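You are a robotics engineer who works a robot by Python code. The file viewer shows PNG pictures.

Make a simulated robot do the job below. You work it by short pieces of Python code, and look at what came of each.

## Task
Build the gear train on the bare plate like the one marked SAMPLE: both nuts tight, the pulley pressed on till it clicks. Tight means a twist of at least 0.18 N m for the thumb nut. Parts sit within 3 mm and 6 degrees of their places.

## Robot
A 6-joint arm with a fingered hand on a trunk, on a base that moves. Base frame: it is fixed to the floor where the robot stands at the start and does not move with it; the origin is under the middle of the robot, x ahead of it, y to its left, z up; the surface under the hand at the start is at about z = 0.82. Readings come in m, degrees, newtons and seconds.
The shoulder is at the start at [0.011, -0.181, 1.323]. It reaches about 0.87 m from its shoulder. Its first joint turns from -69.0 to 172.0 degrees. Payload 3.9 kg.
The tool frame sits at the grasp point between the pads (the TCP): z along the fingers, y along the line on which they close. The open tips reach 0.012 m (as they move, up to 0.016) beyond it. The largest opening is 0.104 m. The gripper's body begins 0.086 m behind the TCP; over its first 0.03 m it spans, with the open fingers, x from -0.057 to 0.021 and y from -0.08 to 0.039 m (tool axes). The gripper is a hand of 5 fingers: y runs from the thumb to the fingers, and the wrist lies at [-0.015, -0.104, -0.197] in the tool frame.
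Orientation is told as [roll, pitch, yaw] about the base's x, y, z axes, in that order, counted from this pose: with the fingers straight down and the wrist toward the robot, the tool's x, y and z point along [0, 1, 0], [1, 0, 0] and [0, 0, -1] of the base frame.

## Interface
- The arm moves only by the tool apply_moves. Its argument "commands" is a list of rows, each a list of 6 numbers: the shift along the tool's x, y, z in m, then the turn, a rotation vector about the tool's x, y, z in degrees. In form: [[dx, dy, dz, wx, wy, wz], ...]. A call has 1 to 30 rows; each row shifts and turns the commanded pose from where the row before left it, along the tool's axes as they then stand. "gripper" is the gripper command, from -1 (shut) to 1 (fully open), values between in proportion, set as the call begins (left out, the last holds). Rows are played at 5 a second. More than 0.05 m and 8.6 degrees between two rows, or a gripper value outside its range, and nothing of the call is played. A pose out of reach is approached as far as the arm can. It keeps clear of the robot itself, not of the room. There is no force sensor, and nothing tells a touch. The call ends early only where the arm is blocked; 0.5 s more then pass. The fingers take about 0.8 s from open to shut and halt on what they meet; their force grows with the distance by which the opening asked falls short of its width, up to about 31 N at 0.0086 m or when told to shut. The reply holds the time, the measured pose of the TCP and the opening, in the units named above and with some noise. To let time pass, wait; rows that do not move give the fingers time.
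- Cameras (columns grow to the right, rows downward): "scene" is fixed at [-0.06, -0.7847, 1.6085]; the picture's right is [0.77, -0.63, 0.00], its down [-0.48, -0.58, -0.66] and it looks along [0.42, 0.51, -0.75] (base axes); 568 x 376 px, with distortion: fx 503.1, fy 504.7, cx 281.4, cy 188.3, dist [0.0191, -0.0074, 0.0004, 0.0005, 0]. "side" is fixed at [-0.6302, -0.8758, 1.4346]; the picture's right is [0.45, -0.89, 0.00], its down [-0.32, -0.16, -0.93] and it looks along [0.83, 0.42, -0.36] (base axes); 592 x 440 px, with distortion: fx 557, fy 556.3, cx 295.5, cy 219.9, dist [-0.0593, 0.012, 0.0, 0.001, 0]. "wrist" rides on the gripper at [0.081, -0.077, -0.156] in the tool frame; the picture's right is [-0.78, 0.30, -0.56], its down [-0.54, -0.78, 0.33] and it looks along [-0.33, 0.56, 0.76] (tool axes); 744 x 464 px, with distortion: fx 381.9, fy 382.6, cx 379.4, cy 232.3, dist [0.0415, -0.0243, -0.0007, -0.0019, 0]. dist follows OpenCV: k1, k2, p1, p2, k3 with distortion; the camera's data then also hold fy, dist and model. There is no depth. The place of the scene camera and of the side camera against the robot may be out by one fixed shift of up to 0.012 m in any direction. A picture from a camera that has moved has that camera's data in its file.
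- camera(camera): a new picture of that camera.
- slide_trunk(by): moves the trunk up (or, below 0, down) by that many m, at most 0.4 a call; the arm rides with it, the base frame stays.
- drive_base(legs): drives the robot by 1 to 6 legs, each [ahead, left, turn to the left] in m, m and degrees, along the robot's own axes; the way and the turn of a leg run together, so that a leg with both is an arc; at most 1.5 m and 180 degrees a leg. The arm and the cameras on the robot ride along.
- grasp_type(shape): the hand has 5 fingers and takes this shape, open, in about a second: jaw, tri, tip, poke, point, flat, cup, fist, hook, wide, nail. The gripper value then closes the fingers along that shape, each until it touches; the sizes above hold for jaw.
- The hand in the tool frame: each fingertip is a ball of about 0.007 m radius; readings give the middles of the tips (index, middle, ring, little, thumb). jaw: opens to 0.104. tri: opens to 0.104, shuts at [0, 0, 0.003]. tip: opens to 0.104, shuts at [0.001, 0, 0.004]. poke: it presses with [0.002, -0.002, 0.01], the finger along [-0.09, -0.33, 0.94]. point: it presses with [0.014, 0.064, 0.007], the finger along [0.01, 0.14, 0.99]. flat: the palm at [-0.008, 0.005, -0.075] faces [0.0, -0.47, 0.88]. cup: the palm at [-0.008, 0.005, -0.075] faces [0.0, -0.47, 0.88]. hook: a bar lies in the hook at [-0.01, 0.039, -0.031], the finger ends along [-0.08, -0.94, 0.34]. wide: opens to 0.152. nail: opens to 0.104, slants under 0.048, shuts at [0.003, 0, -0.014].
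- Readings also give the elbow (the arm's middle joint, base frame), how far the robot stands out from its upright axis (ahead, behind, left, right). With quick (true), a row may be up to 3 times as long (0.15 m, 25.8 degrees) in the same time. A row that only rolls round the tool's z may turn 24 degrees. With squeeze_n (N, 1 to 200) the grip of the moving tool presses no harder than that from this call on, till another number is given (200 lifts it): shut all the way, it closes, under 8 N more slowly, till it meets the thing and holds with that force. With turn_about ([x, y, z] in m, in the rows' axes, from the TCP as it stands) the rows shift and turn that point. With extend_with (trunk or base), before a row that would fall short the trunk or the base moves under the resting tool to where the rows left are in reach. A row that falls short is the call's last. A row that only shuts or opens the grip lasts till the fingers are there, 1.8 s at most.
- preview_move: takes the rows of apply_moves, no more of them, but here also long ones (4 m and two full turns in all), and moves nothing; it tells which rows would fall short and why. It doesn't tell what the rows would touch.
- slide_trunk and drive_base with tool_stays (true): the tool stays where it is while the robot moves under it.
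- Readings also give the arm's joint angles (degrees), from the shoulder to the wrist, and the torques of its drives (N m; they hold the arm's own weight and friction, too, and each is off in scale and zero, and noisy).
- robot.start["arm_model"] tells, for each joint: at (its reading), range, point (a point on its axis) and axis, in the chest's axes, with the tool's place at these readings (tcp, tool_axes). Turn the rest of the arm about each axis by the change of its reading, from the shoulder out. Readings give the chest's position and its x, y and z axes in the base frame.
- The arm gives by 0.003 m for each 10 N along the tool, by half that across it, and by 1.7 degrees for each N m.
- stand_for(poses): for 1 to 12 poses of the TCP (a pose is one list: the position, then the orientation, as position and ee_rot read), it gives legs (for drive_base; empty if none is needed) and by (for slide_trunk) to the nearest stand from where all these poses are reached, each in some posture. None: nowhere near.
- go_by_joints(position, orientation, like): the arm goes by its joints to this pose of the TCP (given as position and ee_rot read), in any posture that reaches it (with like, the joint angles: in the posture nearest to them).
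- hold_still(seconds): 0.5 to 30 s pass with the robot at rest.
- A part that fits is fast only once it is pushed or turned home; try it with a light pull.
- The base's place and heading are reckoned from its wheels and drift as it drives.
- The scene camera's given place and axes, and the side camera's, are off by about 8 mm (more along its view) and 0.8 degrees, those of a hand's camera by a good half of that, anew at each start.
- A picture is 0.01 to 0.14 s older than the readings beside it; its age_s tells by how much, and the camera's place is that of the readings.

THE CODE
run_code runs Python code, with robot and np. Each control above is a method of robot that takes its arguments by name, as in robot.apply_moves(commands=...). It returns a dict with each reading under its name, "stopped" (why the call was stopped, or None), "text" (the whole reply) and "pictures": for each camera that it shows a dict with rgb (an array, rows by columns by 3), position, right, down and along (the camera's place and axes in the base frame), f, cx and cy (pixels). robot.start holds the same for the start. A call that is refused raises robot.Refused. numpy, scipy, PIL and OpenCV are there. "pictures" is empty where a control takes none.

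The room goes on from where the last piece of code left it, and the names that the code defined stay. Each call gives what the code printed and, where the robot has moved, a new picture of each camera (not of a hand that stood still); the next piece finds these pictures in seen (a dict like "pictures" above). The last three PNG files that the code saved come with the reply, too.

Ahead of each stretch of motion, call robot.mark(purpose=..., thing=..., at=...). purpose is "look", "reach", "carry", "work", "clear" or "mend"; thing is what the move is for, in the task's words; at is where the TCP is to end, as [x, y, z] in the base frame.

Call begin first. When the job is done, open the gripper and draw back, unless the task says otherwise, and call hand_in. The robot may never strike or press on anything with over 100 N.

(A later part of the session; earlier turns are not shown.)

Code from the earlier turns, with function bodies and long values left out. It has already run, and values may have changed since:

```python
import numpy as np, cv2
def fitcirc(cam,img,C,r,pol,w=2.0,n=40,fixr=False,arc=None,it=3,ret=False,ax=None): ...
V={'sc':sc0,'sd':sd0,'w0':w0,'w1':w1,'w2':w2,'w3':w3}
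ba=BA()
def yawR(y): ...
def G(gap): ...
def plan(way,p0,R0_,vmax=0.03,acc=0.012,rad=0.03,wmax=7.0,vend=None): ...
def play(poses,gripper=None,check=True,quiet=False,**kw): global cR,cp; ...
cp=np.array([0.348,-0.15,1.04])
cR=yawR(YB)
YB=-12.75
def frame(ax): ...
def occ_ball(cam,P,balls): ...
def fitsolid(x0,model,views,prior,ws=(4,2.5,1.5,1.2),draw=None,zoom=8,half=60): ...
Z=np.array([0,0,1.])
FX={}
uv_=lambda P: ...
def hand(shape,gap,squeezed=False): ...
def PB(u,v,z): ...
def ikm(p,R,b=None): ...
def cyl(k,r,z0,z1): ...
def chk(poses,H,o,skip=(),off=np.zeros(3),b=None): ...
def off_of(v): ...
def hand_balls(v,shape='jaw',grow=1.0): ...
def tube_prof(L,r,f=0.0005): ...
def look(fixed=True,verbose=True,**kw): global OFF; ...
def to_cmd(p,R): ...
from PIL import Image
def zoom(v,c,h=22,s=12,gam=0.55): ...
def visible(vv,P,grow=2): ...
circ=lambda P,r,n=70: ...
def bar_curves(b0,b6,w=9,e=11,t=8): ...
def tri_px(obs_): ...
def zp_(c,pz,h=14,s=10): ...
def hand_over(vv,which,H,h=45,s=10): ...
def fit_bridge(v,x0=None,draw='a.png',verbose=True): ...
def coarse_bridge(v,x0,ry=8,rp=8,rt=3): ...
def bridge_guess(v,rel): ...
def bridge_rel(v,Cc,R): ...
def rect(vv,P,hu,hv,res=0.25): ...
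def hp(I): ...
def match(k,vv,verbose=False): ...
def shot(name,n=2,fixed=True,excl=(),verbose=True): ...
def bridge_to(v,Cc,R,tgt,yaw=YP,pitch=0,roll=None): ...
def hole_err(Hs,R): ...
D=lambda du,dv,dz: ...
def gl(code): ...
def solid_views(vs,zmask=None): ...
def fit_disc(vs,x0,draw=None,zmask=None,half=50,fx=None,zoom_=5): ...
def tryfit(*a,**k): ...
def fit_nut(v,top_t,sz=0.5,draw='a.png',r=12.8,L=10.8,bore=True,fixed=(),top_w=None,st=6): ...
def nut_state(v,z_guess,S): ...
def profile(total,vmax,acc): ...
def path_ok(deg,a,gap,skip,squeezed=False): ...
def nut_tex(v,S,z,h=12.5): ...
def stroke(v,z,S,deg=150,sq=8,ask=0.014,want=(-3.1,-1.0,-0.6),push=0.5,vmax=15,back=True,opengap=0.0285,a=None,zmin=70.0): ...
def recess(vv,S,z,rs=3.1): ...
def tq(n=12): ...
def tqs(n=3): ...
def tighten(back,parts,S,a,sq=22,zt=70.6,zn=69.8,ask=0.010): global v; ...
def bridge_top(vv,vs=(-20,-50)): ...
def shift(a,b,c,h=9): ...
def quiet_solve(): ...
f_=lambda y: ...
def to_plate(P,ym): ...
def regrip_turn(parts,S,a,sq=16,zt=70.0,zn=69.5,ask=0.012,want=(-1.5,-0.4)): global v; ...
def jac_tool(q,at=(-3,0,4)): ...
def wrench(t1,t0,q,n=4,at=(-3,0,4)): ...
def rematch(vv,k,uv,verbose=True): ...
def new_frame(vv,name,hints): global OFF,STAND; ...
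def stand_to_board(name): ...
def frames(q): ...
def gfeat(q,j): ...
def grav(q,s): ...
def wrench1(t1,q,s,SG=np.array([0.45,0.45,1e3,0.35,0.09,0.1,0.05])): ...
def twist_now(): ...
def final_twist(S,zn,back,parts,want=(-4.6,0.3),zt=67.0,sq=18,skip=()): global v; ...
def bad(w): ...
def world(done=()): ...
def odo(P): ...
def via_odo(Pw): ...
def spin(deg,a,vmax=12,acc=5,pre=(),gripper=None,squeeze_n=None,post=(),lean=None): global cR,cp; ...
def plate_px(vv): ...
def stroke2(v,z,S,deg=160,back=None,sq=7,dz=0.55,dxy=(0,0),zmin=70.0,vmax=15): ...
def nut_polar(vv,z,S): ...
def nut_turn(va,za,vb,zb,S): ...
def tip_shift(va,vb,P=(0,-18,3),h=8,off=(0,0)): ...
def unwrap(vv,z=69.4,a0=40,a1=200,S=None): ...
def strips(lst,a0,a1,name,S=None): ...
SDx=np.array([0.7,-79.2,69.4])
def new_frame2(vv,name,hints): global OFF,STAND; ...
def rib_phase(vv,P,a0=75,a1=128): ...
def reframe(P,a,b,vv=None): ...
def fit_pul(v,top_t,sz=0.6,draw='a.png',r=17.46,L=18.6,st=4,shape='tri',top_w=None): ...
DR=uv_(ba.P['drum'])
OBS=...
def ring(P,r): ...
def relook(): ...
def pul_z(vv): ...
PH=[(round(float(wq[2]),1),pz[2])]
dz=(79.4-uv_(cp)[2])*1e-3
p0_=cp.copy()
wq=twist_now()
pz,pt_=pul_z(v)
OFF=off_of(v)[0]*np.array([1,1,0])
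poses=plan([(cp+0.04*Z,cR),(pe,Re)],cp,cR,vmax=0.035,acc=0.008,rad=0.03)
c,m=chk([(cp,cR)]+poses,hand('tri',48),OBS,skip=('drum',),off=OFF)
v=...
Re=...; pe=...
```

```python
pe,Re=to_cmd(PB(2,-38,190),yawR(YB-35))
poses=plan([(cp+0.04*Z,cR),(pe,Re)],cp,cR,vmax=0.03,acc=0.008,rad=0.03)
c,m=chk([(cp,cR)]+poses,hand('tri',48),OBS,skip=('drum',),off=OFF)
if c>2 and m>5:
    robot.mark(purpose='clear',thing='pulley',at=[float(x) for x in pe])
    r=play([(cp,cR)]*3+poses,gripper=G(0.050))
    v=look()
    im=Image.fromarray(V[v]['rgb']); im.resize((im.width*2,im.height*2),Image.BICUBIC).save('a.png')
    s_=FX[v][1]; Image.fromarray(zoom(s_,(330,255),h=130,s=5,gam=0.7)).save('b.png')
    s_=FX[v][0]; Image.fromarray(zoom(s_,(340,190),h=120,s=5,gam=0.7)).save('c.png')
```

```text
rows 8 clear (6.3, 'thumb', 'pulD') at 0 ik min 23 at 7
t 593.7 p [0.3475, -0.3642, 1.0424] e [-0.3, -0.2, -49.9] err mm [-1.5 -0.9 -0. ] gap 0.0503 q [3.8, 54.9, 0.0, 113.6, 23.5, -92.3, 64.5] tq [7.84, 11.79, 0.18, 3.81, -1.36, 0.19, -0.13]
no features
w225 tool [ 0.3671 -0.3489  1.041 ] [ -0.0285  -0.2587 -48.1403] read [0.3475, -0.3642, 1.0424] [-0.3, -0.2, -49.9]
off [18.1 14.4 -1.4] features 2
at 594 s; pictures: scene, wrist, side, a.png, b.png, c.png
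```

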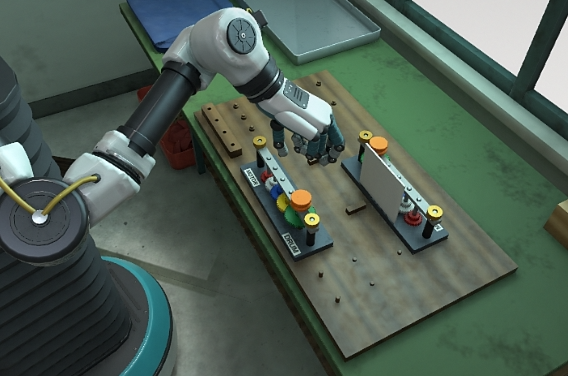

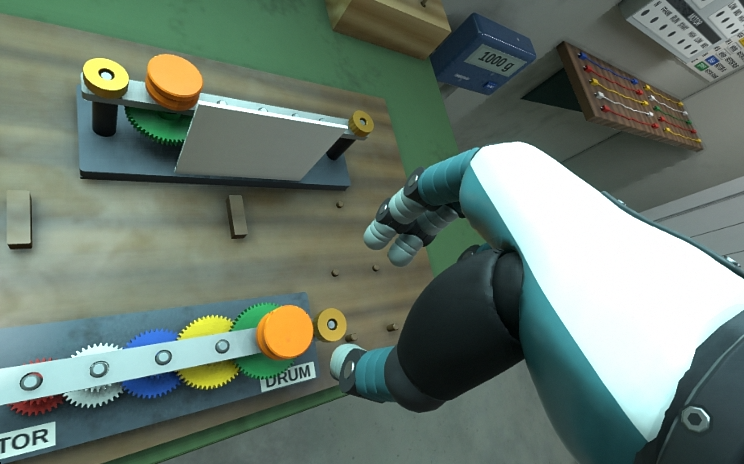

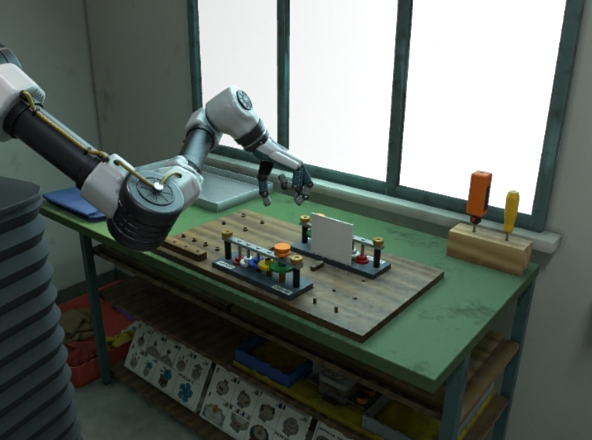

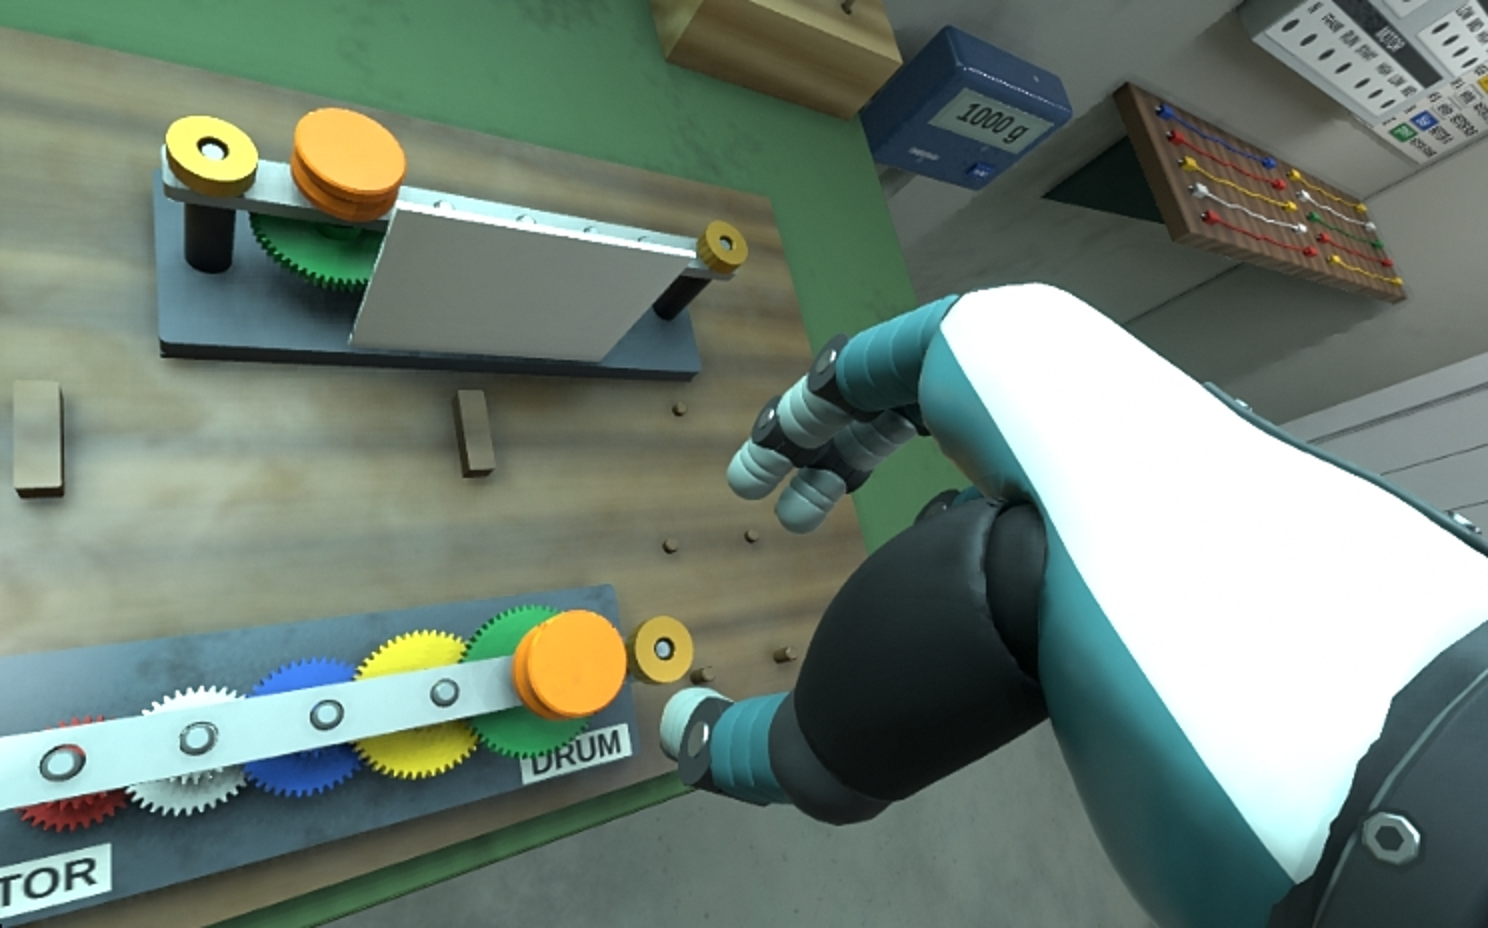

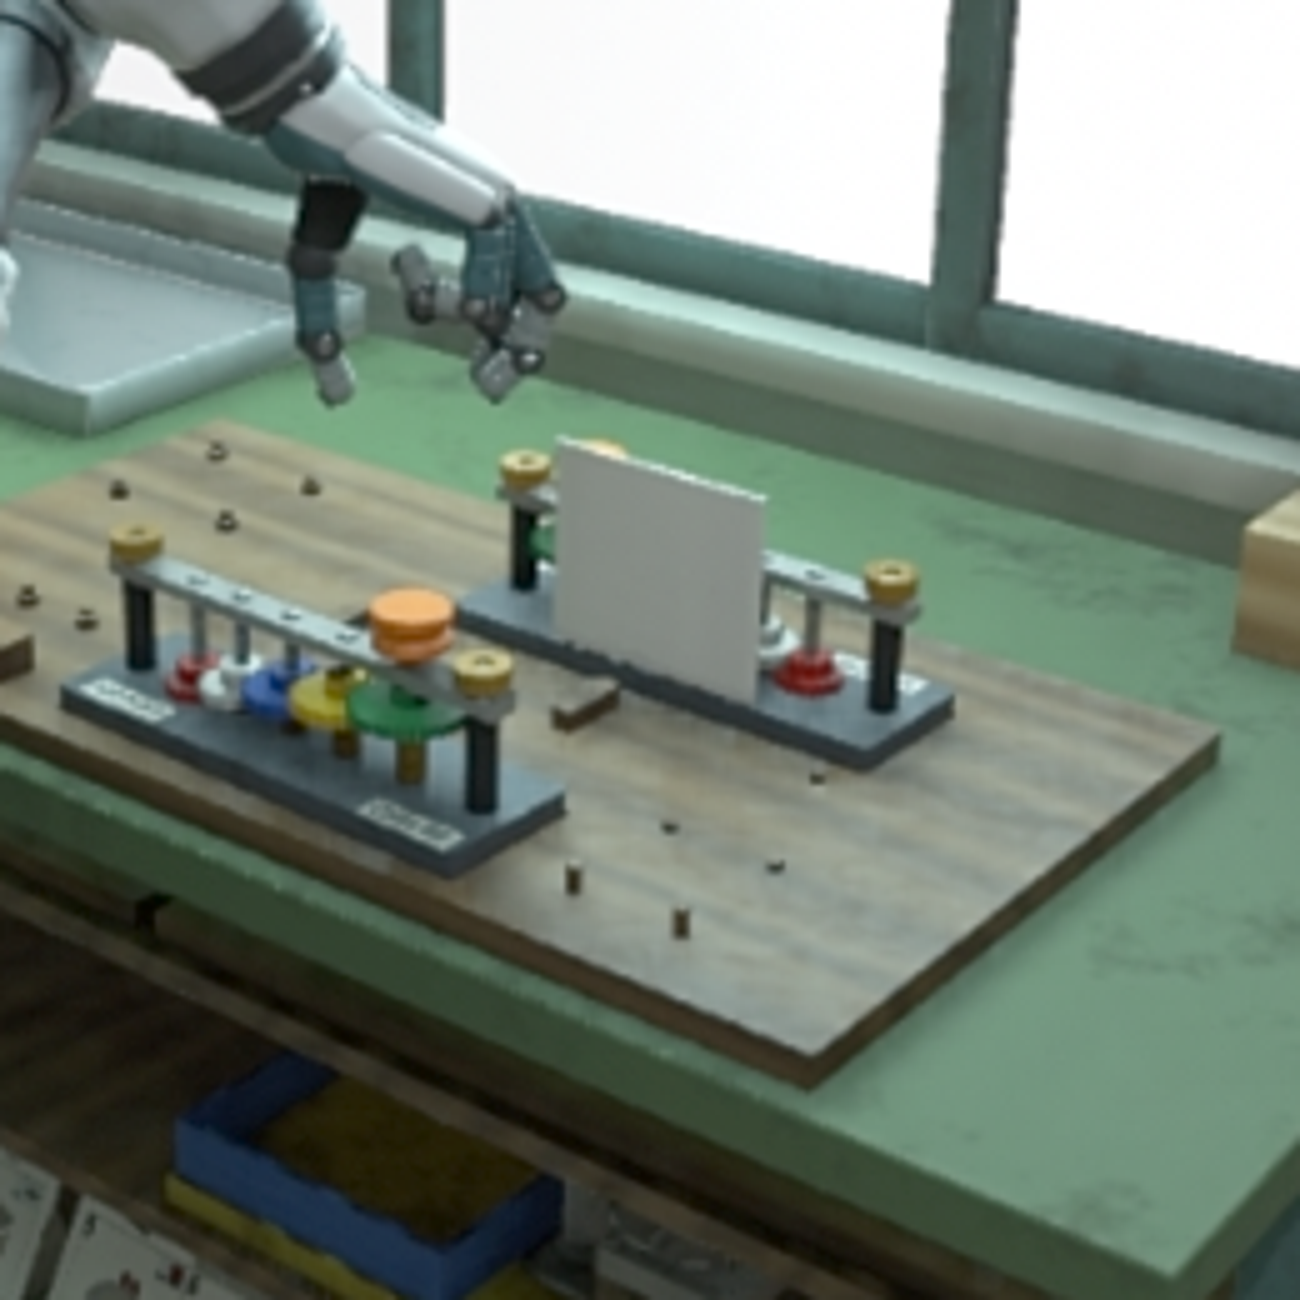

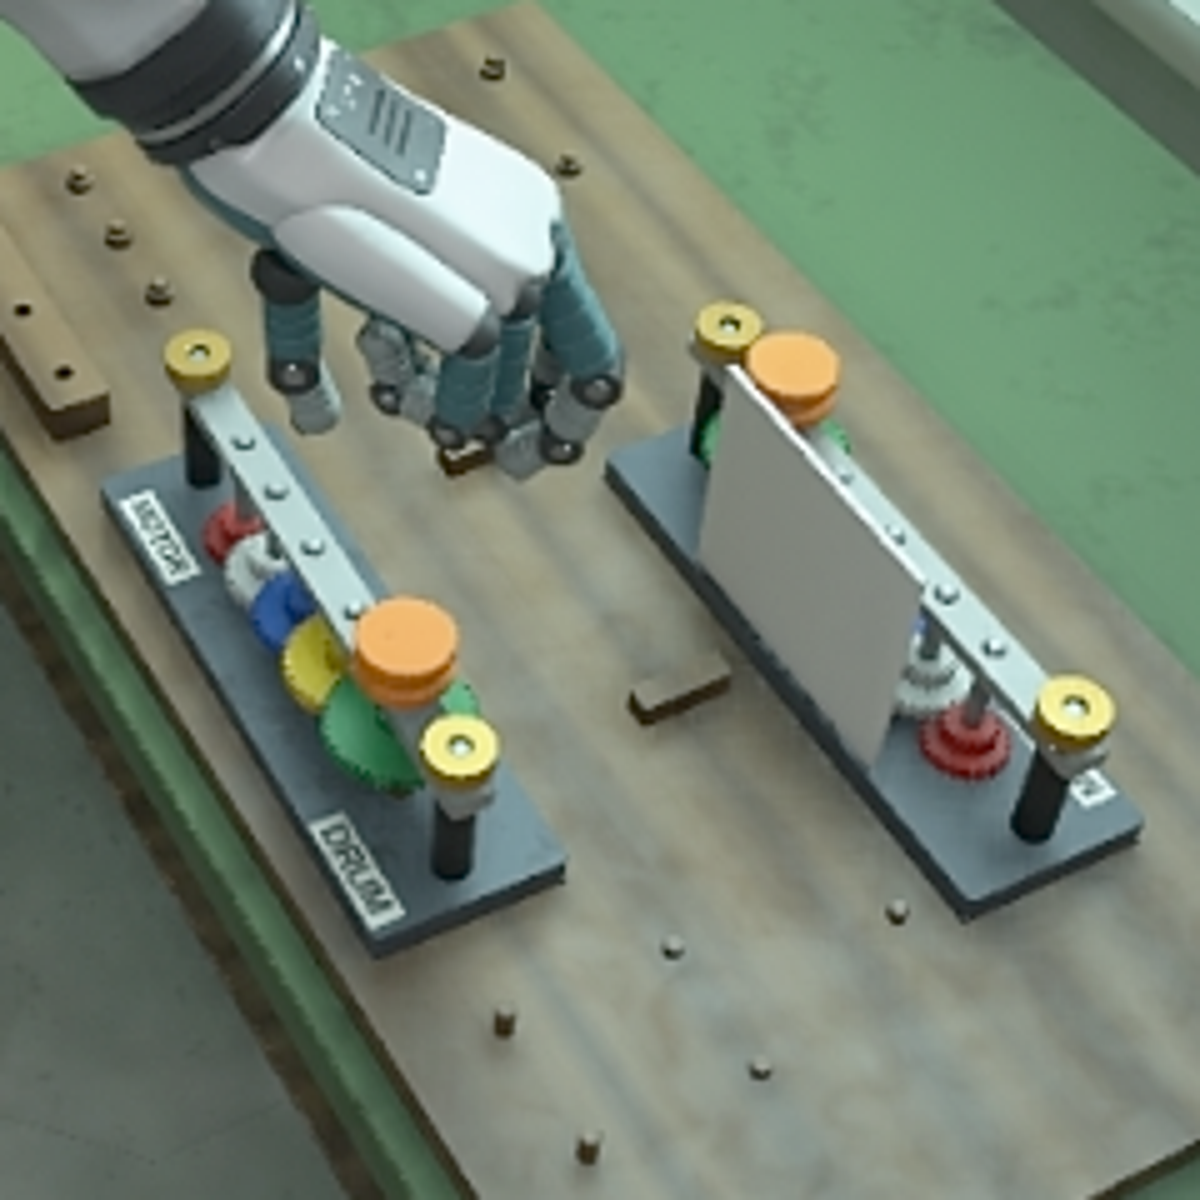

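```python
cam=ba.cam(v)
x1=fit_disc([v],[DR[0],DR[1],83.7,18.6,17.46],fx={0:(DR[0],0.1),1:(DR[1],0.1),3:(18.6,0.1),4:(17.46,0.1)},half=40)
# the sample: its drum-side nut and pulley, on the same assumed nut height
oS=fitcirc(cam,V[v],cam.onz(np.array([106.,75.5]),PB(0,0,69.4)[2]),0.0045,1,w=2.5,n=32); oM=fitcirc(cam,V[v],cam.onz(np.array([362.5,122.]),PB(0,0,69.4)[2]),0.0045,1,w=2,n=32)
nS,nM=uv_(oS[4]),uv_(oM[4]); print('sample nuts',nS,nM,'spacing',np.linalg.norm(nS-nM)); dS=nS+(nM-nS)/np.linalg.norm(nM-nS)*41.1
x2=fit_disc([v],[dS[0],dS[1],84,18.6,17.46],fx={0:(dS[0],0.2),1:(dS[1],0.2),3:(18.6,0.1),4:(17.46,0.1)},half=40,draw='c.png',zoom_=8)
oD=fitcirc(cam,V[v],PB(*SDx),0.0045,1,w=2.5,n=32); print('own drum nut',uv_(oD[4]))
for c,n in (('scene','a.png'),('side','b.png')):
    a_=robot.start['pictures'][c]['rgb']; b_=robot.camera(camera=c)['pictures'][c]['rgb']
    im=Image.fromarray(np.hstack([a_,b_])); im.resize((int(im.width*1.4),int(im.height*1.4)),Image.BICUBIC).save(n)
```

```text
[  0.35 -38.1   84.11  18.6   17.49] [0.03 0.03 0.11 0.03 0.02] 0.38
sample nuts [194.6  59.1  69.6] [ 199.3 -156.5   69.6] spacing 215.65122304313508
[195.5   18.16  82.93  18.6   17.69] [0.06 0.04 0.09 0.03 0.03] 0.44
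own drum nut [  0.2 -79.1  69.6]
at 594 s; pictures: c.png, a.png, b.png
```

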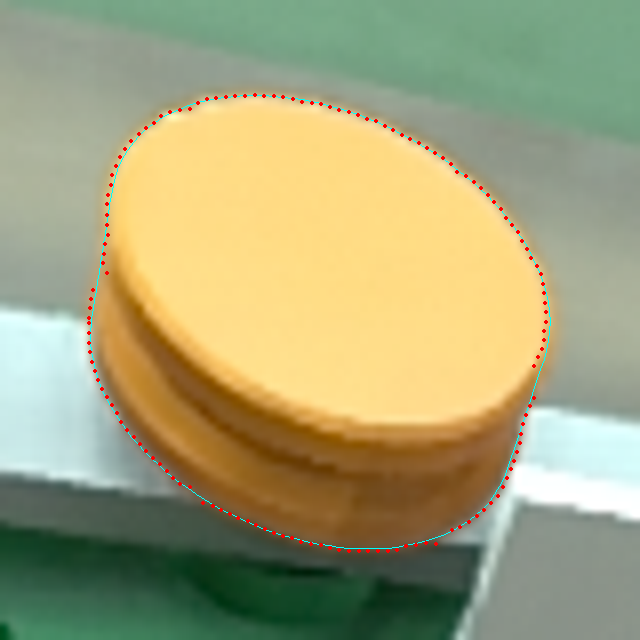

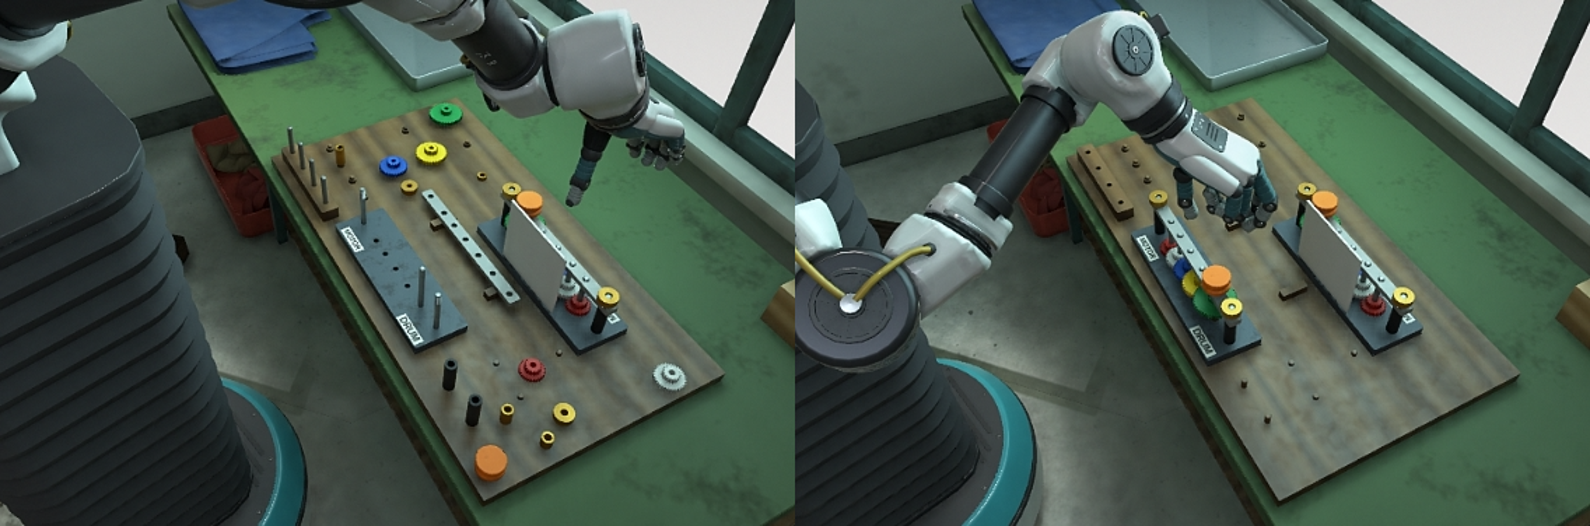

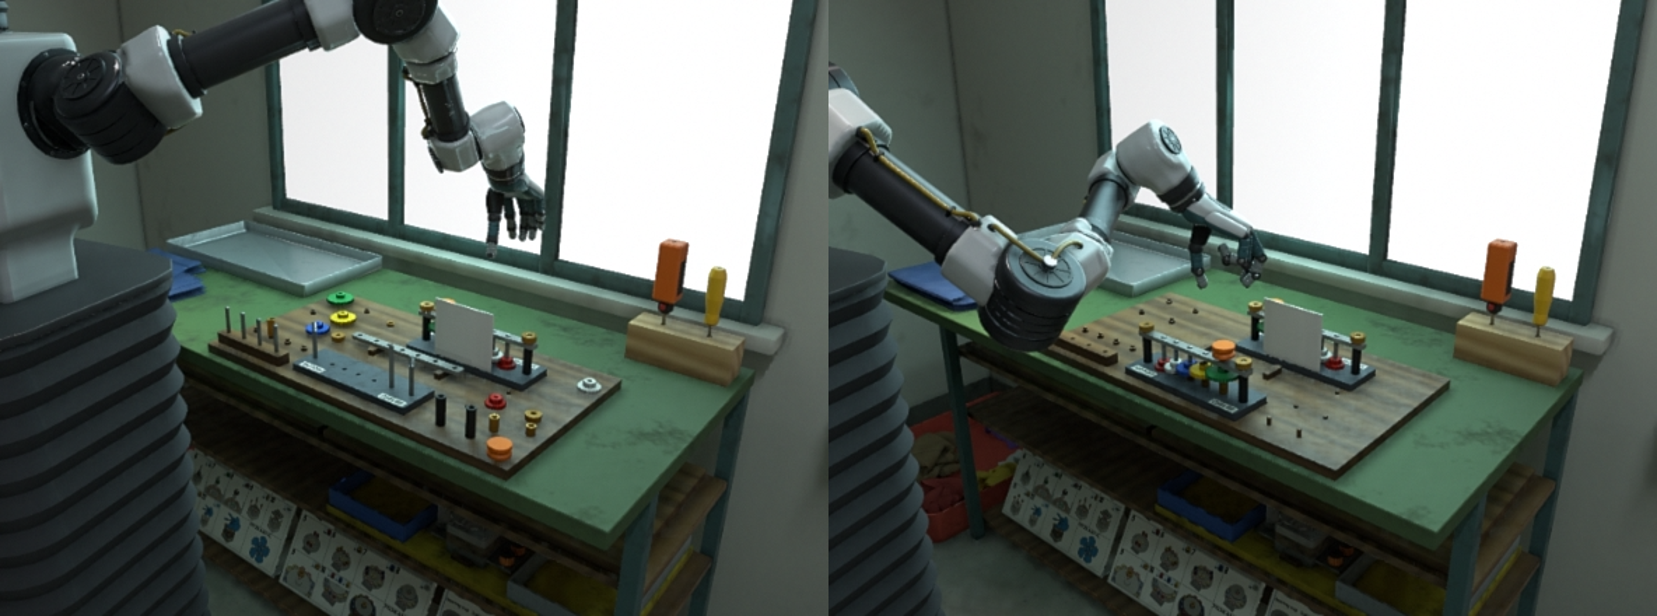

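```python
print(tube_prof(0.0186,0.0175,0.001))
def tri_pt(obs_):
    A=np.zeros((3,3)); b=np.zeros(3)
    for vv,px in obs_:
        c=ba.cam(vv); d=c.onz(np.array(px),0.5)-c.t; d/=np.linalg.norm(d); M=np.eye(3)-np.outer(d,d); A+=M; b+=M@c.t
    return np.linalg.solve(A,b)
PS=PB(*nS); ob=[]
for vv in ('w209','w212','w214','w225'):
    c=ba.cam(vv); o_=fitcirc(c,V[vv],PS,0.0045,1,w=3.5,n=32); o2=fitcirc(c,V[vv],o_[4],0.0045,1,w=1.5,n=32); print(vv,np.round(c.proj(PS),1),np.round(o2[0],2),round(o2[1]*1e3,2),round(o2[2],2)); ob.append((vv,o2[0]))
PS2=tri_pt(ob); print('sample nut',uv_(PS2),[np.round(ba.cam(vv).proj(PS2)-px,2).tolist() for vv,px in ob])
def fit_ch(vs,x0,fx,draw=None,half=40,zoom_=8,hand_=False):
    m_=lambda x:(PB(x[0],x[1],x[2]-x[3]),frame(Z),tube_prof(x[3]*1e-3,x[4]*1e-3,x[5]*1e-3))
    pri=lambda x:np.concatenate([np.repeat((x[i]-a)/s,10) for i,(a,s) in fx.items()])
    vw=[]
    for vv in vs:
        c=ba.cam(vv); balls=hand_balls(vv,shape='tri',grow=0.8); vw.append((c,V[vv],(lambda Lq,P,c=c,balls=balls:~occ_ball(c,P,balls)),0.25,1.0))
    xs,sd,res_=fitsolid(x0,m_,vw,pri,ws=(3,2,1.3,1.2),draw=draw,zoom=zoom_,half=half); print(vs,np.round(xs,2),np.round(sd,2),round(res_,2)); return xs
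xS=fit_ch(['w212','w214','w225'],[195.5,18.2,83.5,19.5,17.8,1.0],{5:(1.0,0.5)},draw='a.png',half=36,zoom_=7)
xF=fit_ch(['w215','w216'],[-19.3,-254.2,4.5,19.5,17.8,1.0],{5:(1.0,0.5)})
```

```text
[(0.0165, 0), (0.0175, 0.001), (0.0175, 0.017599999999999998), (0.0165, 0.0186)]
w209 [466.4  84.8] [467.07  84.81] 4.32 0.25
w212 [481.7  86.7] [481.03  84.85] 4.13 0.19
w214 [480.1  88.5] [480.13  86.06] 4.2 0.31
w225 [106.   73.4] [106.1   73.61] 4.45 0.15
sample nut [194.8  59.7  70.4] [[-0.65, -1.0], [0.74, 0.79], [-0.01, 1.37], [-1.1, -1.26]]
['w212', 'w214', 'w225'] [196.46  18.39  85.32  22.88  17.56   3.24] [0.12 0.07 0.15 0.31 0.05 0.23] 0.96
['w215', 'w216'] [ -18.23 -250.3    11.16   19.03   16.92    1.  ] [0.06 0.24 0.38 0.36 0.06 0.16] 0.76
at 594 s; pictures: a.png
```

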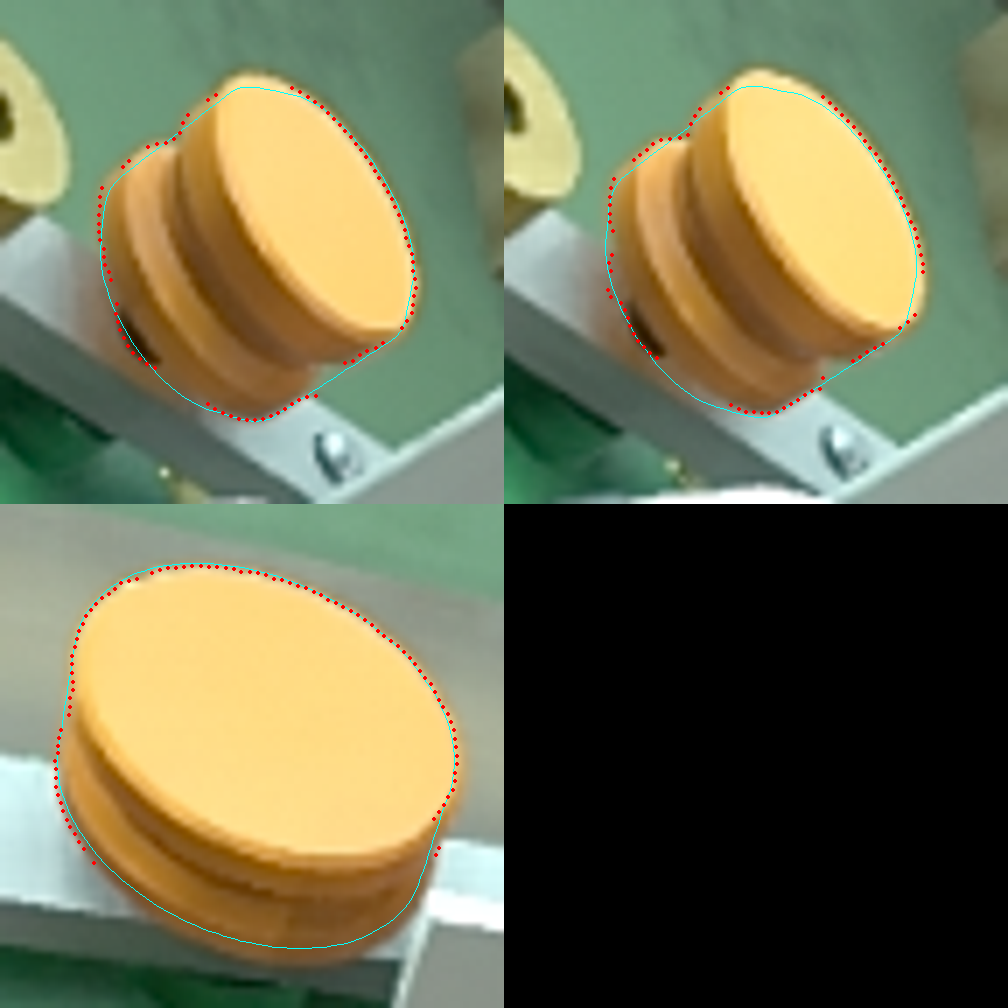

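```python
dirS=(nM-nS)/np.linalg.norm(nM-nS)
for vv in ('w209','w212','w214','w225'):
    c=ba.cam(vv); o_=fitcirc(c,V[vv],PB(nS[0],nS[1],69.4),0.0045,1,w=3.5,n=32); o_=fitcirc(c,V[vv],o_[4],0.0045,1,w=1.5,n=32)
    n_=uv_(o_[4]); d_=n_+dirS*41.1; print('nut',n_,end=' ')
    x_=fit_ch([vv],[d_[0],d_[1],84,19.5,17.8,1.0],{0:(d_[0],0.05),1:(d_[1],0.05),5:(1.0,0.02)},draw='a.png' if vv=='w214' else ('b.png' if vv=='w225' else None)); print('    sample top above nut %.2f bottom %.2f'%(x_[2]-n_[2],x_[2]-x_[3]-n_[2]))
for vv in ('w222','w223','w224','w225'):
    x_=fit_ch([vv],[DR[0],DR[1],84,19.5,17.8,1.0],{0:(DR[0],0.05),1:(DR[1],0.05),5:(1.0,0.02)},draw='c.png' if vv=='w225' else None,half=40); print('    own top above nut %.2f bottom %.2f'%(x_[2]-69.5,x_[2]-x_[3]-69.5))
```

```text
nut [195.4  58.1  69.6] ['w209'] [196.3   17.01  83.39  19.01  17.91   1.  ] [0.02 0.02 0.05 0.14 0.05 0.01] 0.07
    sample top above nut 13.79 bottom -5.22
nut [196.5  59.6  69.6] ['w212'] [197.39  18.5   83.66  19.02  17.98   1.  ] [0.02 0.02 0.05 0.13 0.06 0.01] 0.14
    sample top above nut 14.06 bottom -4.96
nut [197.8  58.7  69.6] ['w214'] [198.68  17.59  83.75  19.33  17.97   1.  ] [0.02 0.02 0.06 0.17 0.07 0.01] 0.33
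    sample top above nut 14.15 bottom -5.18
nut [194.6  59.1  69.6] ['w225'] [195.5   18.05  83.4   19.55  17.86   1.  ] [0.02 0.02 0.08 0.2  0.05 0.01] 0.41
    sample top above nut 13.80 bottom -5.76
['w222'] [  0.4  -38.1   83.81  18.83  18.03   1.  ] [0.02 0.02 0.07 0.13 0.03 0.01] 0.28
    own top above nut 14.31 bottom -4.52
['w223'] [  0.4  -38.1   83.67  18.63  18.14   1.  ] [0.02 0.02 0.07 0.14 0.03 0.01] 0.28
    own top above nut 14.17 bottom -4.46
['w224'] [  0.39 -38.1   84.01  19.65  17.61   1.  ] [0.02 0.02 0.07 0.14 0.03 0.01] 0.37
    own top above nut 14.51 bottom -5.15
['w225'] [  0.38 -38.1   84.65  19.45  17.55   1.  ] [0.02 0.02 0.14 0.38 0.04 0.01] 0.38
    own top above nut 15.15 bottom -4.30
at 594 s; pictures: a.png, b.png, c.png
```

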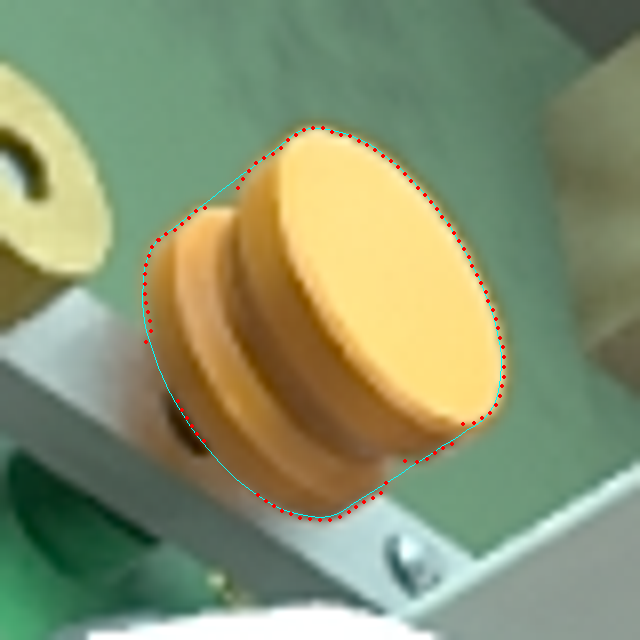

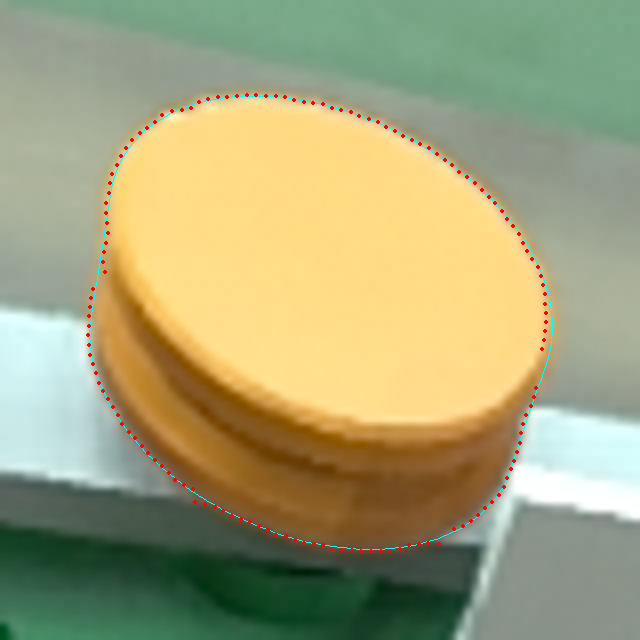

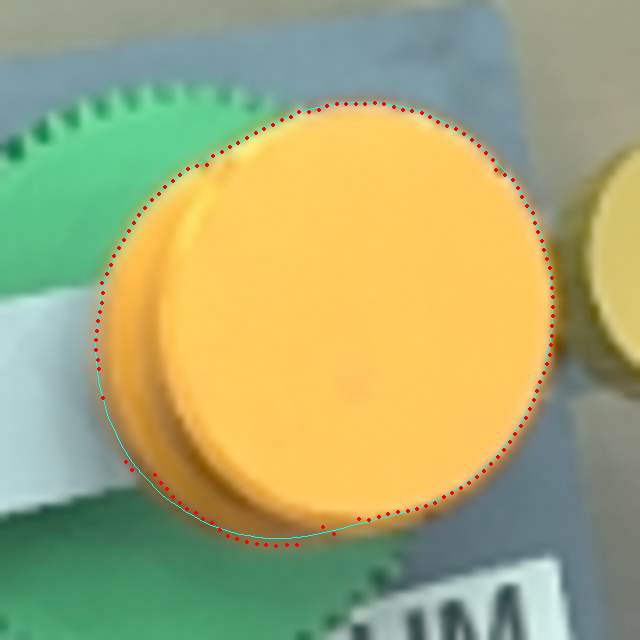

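Request:
hand_in()

```text
Handed in.
```

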